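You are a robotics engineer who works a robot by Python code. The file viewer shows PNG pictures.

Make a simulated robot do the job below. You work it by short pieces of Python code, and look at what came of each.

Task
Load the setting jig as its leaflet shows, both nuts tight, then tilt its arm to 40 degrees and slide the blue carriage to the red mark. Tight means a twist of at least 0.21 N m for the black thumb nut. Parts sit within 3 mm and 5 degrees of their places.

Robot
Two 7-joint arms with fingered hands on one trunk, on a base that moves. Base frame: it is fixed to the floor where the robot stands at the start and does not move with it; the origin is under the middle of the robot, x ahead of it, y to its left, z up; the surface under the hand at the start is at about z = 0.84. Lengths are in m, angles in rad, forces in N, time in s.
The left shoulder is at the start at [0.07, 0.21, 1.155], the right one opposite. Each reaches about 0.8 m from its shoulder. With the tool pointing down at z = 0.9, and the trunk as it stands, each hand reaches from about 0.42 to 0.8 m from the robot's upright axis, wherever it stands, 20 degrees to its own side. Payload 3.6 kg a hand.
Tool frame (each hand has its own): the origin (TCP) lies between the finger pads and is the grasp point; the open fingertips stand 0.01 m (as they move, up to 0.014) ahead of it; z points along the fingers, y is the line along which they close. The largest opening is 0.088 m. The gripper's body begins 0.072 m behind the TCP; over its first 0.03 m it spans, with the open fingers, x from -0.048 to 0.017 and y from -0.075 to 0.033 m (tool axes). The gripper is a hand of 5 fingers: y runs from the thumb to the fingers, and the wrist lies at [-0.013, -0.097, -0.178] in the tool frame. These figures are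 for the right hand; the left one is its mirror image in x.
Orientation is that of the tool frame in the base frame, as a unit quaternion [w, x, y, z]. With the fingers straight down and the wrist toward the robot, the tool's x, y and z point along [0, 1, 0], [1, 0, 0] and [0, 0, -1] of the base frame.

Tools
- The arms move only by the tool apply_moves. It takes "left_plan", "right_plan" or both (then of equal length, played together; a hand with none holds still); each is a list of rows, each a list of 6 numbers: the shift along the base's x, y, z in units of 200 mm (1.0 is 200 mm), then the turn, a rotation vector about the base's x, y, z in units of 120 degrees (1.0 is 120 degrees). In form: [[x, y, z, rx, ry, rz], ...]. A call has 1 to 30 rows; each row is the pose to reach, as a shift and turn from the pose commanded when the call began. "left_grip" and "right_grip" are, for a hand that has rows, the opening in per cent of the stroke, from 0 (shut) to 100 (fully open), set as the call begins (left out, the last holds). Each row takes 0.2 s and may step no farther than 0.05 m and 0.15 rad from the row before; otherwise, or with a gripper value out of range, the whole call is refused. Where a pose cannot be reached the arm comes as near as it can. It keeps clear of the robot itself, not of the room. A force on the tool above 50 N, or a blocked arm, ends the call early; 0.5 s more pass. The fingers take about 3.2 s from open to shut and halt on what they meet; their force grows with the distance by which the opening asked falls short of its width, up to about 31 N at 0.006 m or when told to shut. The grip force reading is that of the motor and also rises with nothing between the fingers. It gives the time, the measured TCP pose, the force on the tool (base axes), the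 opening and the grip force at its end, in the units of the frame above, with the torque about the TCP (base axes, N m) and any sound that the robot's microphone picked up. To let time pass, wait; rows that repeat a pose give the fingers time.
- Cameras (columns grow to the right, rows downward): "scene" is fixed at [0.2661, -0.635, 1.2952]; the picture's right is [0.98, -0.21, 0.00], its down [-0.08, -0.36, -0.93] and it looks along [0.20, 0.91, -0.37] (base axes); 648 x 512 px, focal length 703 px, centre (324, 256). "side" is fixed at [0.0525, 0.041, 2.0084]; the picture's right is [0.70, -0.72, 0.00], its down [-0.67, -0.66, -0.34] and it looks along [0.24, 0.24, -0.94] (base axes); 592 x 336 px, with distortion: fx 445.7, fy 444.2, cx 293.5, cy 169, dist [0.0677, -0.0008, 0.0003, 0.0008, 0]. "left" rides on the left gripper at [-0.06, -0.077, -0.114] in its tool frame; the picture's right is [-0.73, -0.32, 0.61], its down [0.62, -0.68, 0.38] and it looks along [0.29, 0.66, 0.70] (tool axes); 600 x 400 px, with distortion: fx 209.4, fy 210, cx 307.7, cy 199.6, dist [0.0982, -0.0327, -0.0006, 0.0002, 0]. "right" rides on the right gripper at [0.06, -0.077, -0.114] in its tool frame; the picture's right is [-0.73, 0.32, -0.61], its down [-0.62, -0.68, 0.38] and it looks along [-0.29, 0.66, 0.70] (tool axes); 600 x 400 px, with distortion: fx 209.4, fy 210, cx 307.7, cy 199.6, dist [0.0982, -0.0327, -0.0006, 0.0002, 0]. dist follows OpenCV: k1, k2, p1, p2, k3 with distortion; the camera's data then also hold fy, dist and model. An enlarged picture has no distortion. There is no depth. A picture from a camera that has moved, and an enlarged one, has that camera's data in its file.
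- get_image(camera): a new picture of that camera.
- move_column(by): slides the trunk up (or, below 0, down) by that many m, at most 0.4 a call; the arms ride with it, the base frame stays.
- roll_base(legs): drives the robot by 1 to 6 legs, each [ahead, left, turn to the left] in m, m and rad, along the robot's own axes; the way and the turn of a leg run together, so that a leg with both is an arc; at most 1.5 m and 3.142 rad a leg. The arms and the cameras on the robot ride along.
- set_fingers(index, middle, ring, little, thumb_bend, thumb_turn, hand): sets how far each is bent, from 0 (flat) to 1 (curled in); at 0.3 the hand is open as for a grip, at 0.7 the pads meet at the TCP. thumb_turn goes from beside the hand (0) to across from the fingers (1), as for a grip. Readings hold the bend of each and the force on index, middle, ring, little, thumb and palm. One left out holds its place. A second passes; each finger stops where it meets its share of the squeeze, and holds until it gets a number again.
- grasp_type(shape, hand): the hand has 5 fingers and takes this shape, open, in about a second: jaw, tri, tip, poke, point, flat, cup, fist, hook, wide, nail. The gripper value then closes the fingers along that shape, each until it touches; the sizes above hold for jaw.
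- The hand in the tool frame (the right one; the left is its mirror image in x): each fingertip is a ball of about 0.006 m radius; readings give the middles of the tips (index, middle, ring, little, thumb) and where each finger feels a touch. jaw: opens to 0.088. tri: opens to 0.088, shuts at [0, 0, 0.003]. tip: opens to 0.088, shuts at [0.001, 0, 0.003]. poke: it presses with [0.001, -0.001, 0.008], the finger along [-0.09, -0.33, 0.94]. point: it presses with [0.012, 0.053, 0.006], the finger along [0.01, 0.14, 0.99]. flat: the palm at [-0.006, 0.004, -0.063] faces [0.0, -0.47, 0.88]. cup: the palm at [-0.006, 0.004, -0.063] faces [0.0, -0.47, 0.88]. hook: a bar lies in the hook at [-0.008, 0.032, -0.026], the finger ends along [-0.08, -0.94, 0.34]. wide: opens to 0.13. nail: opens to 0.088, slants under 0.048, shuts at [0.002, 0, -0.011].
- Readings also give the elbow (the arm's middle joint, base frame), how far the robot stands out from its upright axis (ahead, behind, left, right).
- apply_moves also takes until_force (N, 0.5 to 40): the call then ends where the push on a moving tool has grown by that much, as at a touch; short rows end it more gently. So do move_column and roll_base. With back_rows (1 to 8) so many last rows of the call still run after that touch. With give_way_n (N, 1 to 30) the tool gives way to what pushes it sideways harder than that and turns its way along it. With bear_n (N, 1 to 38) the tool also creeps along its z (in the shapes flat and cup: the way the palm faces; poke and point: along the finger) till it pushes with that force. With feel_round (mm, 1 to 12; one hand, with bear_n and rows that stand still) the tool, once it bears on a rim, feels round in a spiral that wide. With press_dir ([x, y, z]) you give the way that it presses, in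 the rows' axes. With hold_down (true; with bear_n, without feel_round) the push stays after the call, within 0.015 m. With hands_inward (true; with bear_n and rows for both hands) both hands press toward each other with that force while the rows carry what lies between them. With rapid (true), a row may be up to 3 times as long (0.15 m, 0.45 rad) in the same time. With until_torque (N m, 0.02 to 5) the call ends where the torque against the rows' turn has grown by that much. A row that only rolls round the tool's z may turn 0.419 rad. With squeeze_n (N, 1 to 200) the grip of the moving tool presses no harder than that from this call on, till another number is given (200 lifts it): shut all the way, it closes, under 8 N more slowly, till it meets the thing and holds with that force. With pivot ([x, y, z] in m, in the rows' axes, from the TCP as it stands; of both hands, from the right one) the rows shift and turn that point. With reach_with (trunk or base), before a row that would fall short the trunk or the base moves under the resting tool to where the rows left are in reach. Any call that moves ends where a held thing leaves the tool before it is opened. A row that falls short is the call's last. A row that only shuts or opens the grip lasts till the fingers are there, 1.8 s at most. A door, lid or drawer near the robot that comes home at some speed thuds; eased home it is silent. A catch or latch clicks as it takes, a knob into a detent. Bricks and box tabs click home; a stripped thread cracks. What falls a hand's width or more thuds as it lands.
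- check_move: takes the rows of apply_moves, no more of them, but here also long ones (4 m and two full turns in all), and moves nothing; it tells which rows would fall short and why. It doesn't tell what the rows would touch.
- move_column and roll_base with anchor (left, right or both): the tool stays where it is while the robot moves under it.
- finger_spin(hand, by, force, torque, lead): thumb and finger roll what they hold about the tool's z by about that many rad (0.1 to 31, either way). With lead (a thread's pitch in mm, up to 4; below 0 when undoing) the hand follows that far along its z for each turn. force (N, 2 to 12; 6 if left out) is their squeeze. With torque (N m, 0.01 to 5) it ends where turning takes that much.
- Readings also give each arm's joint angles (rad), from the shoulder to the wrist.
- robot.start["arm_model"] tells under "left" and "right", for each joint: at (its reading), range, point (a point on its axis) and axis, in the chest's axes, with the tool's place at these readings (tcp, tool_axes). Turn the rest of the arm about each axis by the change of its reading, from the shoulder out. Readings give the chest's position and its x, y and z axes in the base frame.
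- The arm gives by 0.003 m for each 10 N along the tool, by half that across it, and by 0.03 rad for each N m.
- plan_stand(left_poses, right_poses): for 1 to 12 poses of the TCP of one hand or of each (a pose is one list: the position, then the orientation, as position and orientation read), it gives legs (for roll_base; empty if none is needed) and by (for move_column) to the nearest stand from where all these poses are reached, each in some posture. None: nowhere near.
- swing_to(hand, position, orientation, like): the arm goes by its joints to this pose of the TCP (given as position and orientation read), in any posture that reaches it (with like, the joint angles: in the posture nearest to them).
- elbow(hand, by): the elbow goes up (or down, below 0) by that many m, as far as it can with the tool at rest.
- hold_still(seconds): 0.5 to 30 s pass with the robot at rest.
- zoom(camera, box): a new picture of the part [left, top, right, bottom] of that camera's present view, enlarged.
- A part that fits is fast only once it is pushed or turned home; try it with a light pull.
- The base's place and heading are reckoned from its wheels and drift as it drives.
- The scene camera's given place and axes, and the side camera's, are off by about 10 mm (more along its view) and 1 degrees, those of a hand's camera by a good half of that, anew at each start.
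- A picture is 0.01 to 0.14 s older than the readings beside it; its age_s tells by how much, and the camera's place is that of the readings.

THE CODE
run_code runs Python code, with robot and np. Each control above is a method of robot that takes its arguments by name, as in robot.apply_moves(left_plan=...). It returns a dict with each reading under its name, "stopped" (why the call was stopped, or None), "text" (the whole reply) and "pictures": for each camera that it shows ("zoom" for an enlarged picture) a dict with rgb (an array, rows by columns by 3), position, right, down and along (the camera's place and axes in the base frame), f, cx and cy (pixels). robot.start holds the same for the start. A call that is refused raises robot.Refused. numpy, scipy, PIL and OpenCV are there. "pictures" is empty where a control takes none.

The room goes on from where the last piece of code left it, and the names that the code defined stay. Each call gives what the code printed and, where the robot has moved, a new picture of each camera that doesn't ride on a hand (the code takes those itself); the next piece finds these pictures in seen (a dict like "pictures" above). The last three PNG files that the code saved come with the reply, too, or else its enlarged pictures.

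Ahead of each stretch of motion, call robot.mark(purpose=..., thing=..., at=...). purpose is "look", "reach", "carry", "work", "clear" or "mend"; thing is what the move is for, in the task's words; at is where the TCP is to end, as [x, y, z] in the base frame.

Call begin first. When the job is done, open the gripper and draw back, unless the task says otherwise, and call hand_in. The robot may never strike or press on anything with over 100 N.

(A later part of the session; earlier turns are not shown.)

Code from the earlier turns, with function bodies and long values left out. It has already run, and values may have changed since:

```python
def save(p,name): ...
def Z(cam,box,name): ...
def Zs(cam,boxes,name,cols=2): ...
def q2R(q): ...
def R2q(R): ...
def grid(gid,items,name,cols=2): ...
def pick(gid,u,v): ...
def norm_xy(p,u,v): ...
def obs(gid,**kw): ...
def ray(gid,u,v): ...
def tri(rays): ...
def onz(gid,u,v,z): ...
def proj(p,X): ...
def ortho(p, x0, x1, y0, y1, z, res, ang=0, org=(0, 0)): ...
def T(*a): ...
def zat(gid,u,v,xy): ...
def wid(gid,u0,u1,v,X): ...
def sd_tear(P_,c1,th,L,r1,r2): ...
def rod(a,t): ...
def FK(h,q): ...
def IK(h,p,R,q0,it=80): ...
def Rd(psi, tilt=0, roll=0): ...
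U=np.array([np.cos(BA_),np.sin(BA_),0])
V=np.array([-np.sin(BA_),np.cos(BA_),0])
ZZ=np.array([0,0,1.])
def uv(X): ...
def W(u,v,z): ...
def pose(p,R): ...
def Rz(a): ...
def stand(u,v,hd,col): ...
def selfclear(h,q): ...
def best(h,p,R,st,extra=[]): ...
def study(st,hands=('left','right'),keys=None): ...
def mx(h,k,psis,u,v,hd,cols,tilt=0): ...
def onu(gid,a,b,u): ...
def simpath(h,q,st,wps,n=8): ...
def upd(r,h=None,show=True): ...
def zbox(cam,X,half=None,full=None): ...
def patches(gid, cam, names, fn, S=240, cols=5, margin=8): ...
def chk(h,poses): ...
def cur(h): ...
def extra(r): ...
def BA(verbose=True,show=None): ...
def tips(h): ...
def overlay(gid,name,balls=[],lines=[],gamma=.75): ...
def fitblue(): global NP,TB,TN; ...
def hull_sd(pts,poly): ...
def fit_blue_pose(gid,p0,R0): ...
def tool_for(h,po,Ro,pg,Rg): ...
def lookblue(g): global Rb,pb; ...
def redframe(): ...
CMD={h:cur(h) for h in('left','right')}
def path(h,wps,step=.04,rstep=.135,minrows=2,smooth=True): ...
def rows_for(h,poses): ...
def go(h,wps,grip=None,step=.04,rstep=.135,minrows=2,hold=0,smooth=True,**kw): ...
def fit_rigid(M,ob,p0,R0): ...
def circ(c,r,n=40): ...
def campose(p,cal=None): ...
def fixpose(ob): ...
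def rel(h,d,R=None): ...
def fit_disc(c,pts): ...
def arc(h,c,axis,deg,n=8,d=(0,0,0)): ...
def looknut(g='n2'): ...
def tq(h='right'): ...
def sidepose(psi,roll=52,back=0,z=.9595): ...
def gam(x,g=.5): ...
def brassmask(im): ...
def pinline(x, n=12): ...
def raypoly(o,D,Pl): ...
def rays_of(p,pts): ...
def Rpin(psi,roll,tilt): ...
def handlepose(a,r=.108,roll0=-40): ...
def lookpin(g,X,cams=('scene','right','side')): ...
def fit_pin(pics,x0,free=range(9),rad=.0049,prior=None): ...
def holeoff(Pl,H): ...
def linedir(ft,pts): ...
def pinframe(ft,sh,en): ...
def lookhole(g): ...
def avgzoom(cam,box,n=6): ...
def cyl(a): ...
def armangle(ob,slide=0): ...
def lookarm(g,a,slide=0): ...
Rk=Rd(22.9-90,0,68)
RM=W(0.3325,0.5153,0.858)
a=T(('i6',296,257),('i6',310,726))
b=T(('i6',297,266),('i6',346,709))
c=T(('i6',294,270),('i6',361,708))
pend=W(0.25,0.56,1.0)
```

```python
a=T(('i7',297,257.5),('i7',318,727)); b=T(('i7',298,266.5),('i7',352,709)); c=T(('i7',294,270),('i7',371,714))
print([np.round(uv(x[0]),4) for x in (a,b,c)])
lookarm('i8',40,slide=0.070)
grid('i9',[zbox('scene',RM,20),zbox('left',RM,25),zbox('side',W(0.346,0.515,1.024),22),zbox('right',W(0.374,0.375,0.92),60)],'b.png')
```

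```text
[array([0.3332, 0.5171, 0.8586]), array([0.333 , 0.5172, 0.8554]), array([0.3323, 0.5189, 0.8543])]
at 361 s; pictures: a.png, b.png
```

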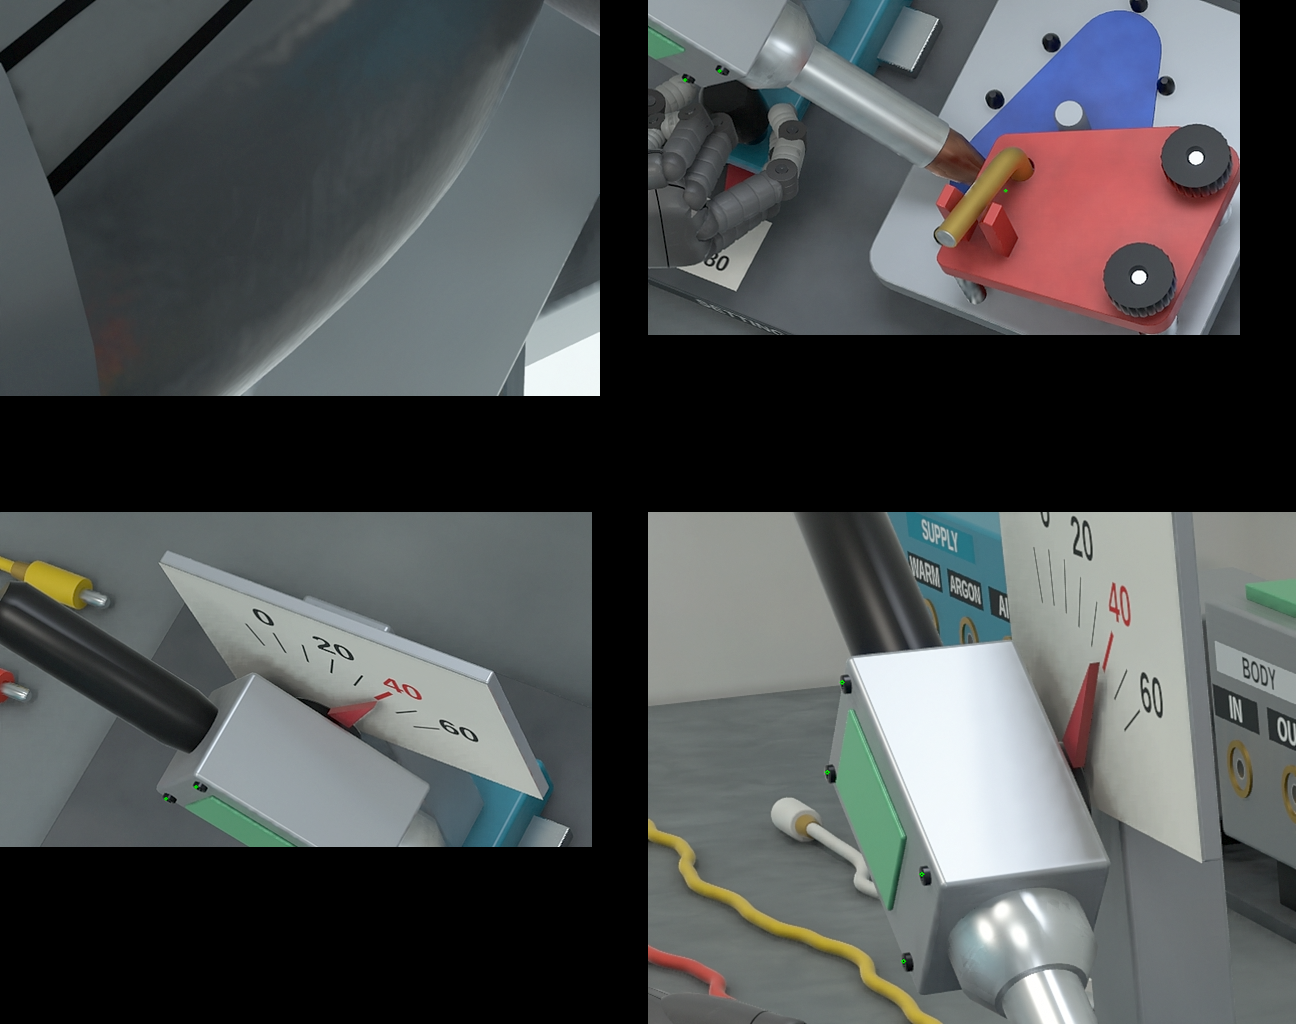

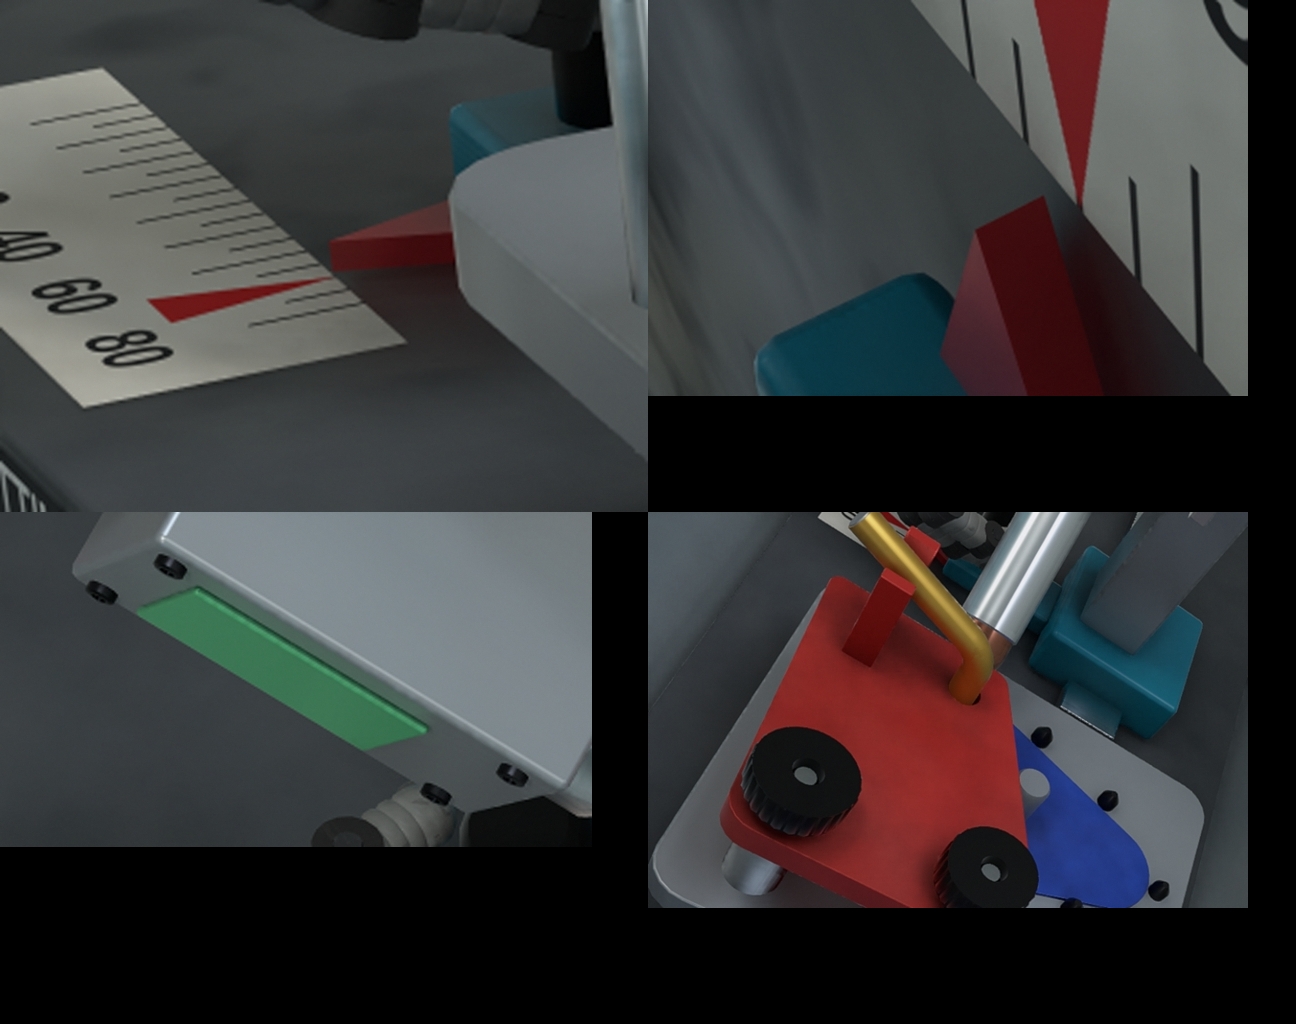

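```python
pc=CMD['left'][0].copy(); zt=Rk[:,2]
p1=pc-zt*0.06
pend=p1-U*0.06+V*0.04+ZZ*0.07
pts=[pc-zt*d for d in (0.004,0.014,0.034,0.06)]
ctrl=p1-zt*0.04
for s in (0.3,0.55,0.78,0.93,1.0):
    pts.append((1-s)**2*p1+2*s*(1-s)*ctrl+s*s*pend)
rows=[[float(x) for x in (p-pc)/0.2]+[0,0,0] for p in pts]
print(uv(pend)); ck=robot.check_move(left_plan=rows); print(ck['text'][:400])
robot.mark(purpose='clear',thing='blue carriage',at=[float(x) for x in pend])
r=robot.apply_moves(left_plan=rows,right_plan=[[0]*6]*len(rows),left_grip=100,right_grip=100)
print(r['text'][:1800])
lookarm('j1',40,slide=0.071)
grid('j2',[zbox('scene',W(0.37,0.42,0.92),90),zbox('side',RM,22),zbox('side',W(0.38,0.42,0.92),70),('left',None)],'b.png')
```

```text
[0.2486 0.5537 0.9941]
every row is in reach
left fingertips at the last pose, as now bent (base frame): [[0.024, 0.582, 0.986], [0.029, 0.584, 1.0], [-0.026, 0.595, 1.033], [-0.027, 0.596, 1.044], [0.004, 0.634, 0.993]]
time: 363.8
left_position: [0.0152, 0.6047, 0.9932]
left_orientation: [-0.109, 0.811, 0.164, 0.55]
left_contact_force: [-0.5, -0.4, 0.4]
left_wrist_torque: [0.0, 0.0, -0.01]
left_finger_gap: 0.0879
left_finger_force: 0.0
left_shape: tri
left_bend: [0.3, 0.3, 0.95, 0.96, 0.33, 0.98]
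left_finger forces: [0.0, 0.0, 0.0, 0.0, 0.1, 0.0]
left_fingertips: [[-0.0076, 0.049, 0.0024], [0.008, 0.0502, 0.0025], [0.0213, -0.0055, -0.0454], [0.03, -0.0067, -0.0519], [0.0001, -0.0504, 0.001]]
left_joint angles: [-0.222, 1.778, -1.197, 2.058, 1.061, 1.002, -1.515]
left_elbow: [-0.2277, 0.6691, 1.3551]
right_position: [0.3195, 0.32, 1.1217]
right_orientation: [-0.001, -0.087, 0.996, 0.003]
right_contact_force: [0.2, 0.7, -0.8]
right_wrist_torque: [0.0, -0.02, 0.01]
right_finger_gap: 0.0857
right_finger_force: 0.0
right_shape: tri
right_bend: [0.31, 0.3, 0.95, 0.96, 0.3, 0.97]
right_finger forces: [0.0, 0.1, 0.1, 0.1, 0.0, 0.1]
right_fingertips: [[0.0079, 0.0488, 0.0015], [-0.0077, 0.0504, 0.0031], [-0.0217, -0.0065, -0.0452], [-0.0312, -0.0077, -0.0528], [-0.0001, -0.05, 0.001]]
right_joint angles: [1.812, 0.642, -1.944, 1.925, 1.798, -0.649, -0.187]
right_elbow: [0.3359, -0.0591, 1.3783]
left joints allow a turn about the tool's z of: [0.698, -0.698]
right joints allow a turn about the tool's z of: [0.175, -1.396]
trunk travel left (down, up): [-0.859, 0.081]
robot x, y, heading: [-0.1115, 0.159, 0.397]
stands out: [0.514, 0.267, 0.579, 0.441]
chest position: [-0.1087, 0.1607, 1.3236]
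chest axes: [[0.9221, 0.3871, -0.0019], [-0.3871, 0.9221, -0.0011], [0.0013, 0.0018, 1.0]]
at 364 s; pictures: scene, side, a.png, b.png
```

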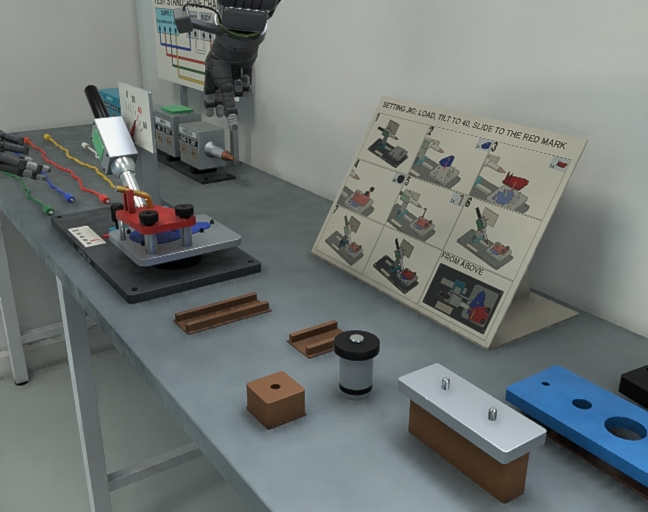

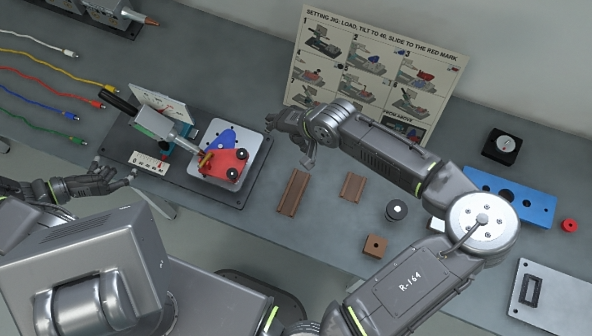

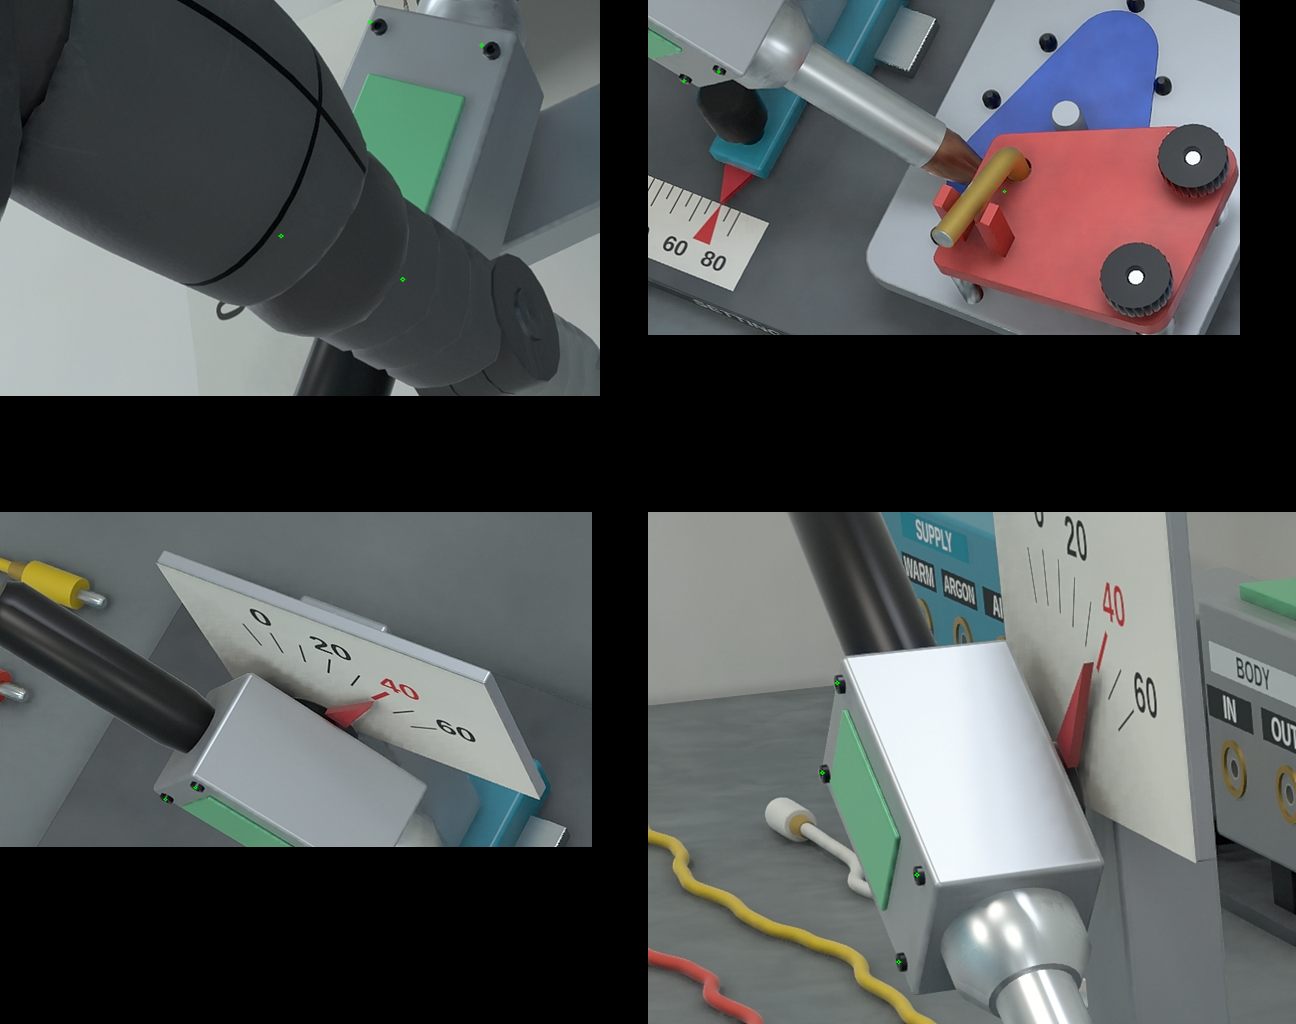

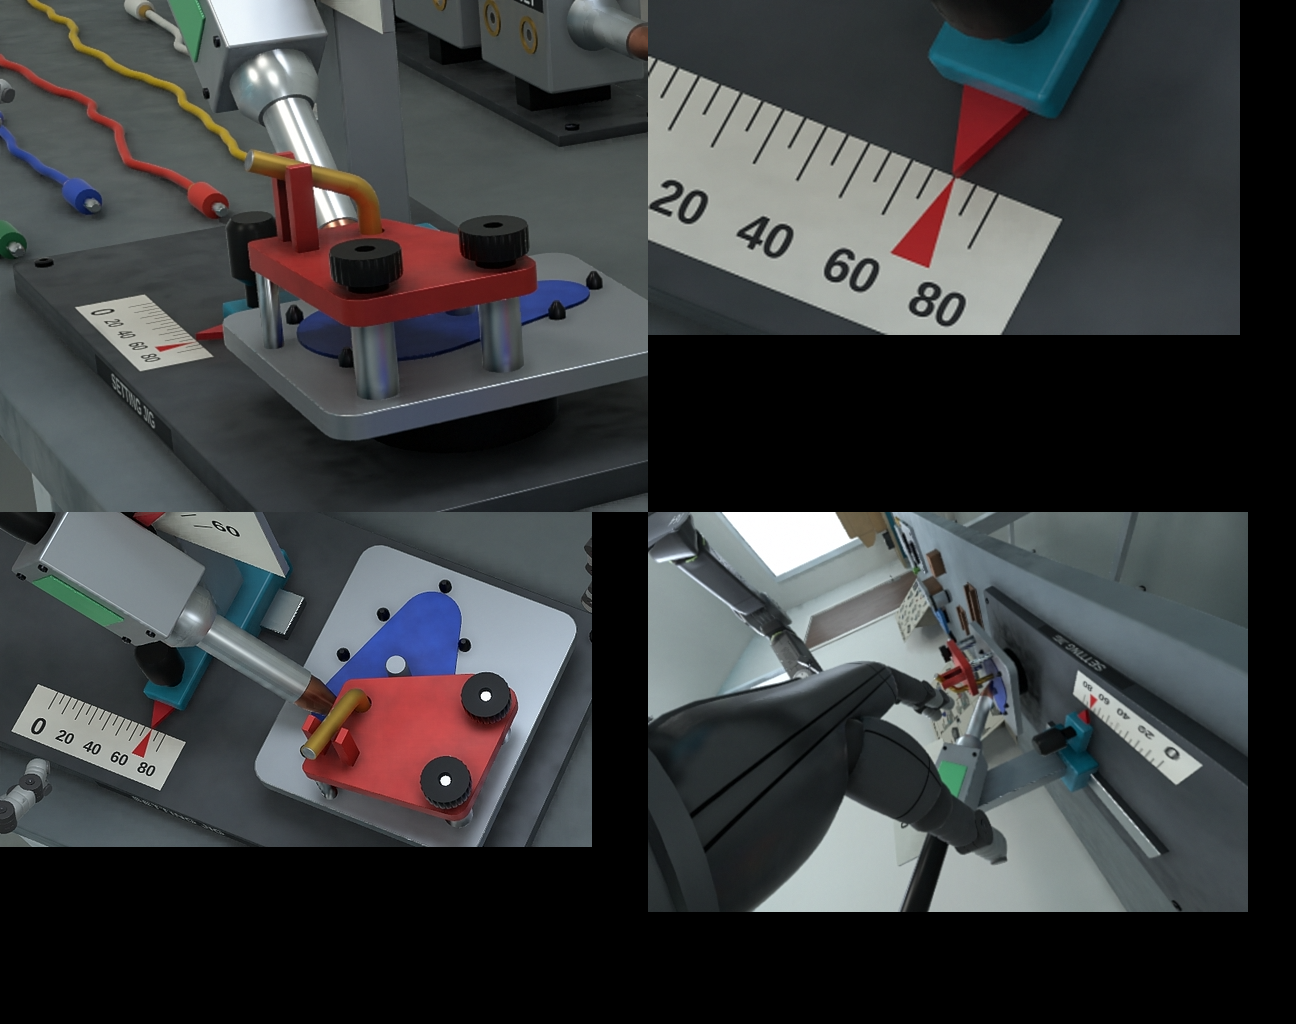

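```python
grid('j3',[('scene',[415,245,515,335]),('scene',[320,95,590,350]),zbox('left',W(0.374,0.375,0.93),45),zbox('right',W(0.39,0.35,0.93),80)],'a.png')
```

```text
at 364 s; pictures: a.png
```

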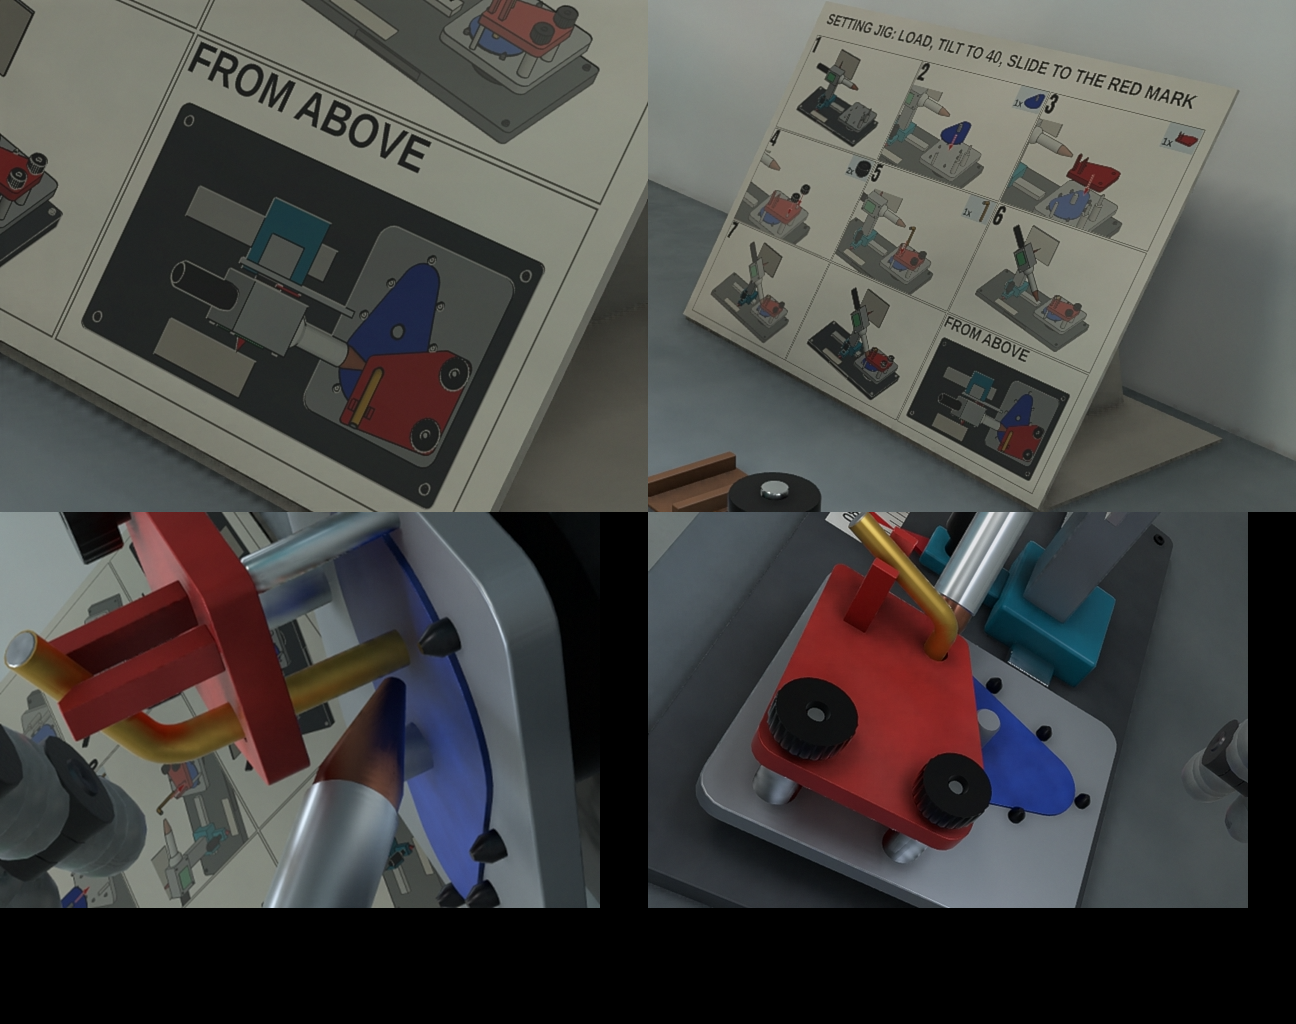

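Request:
hand_in()

```text
Handed in.
```

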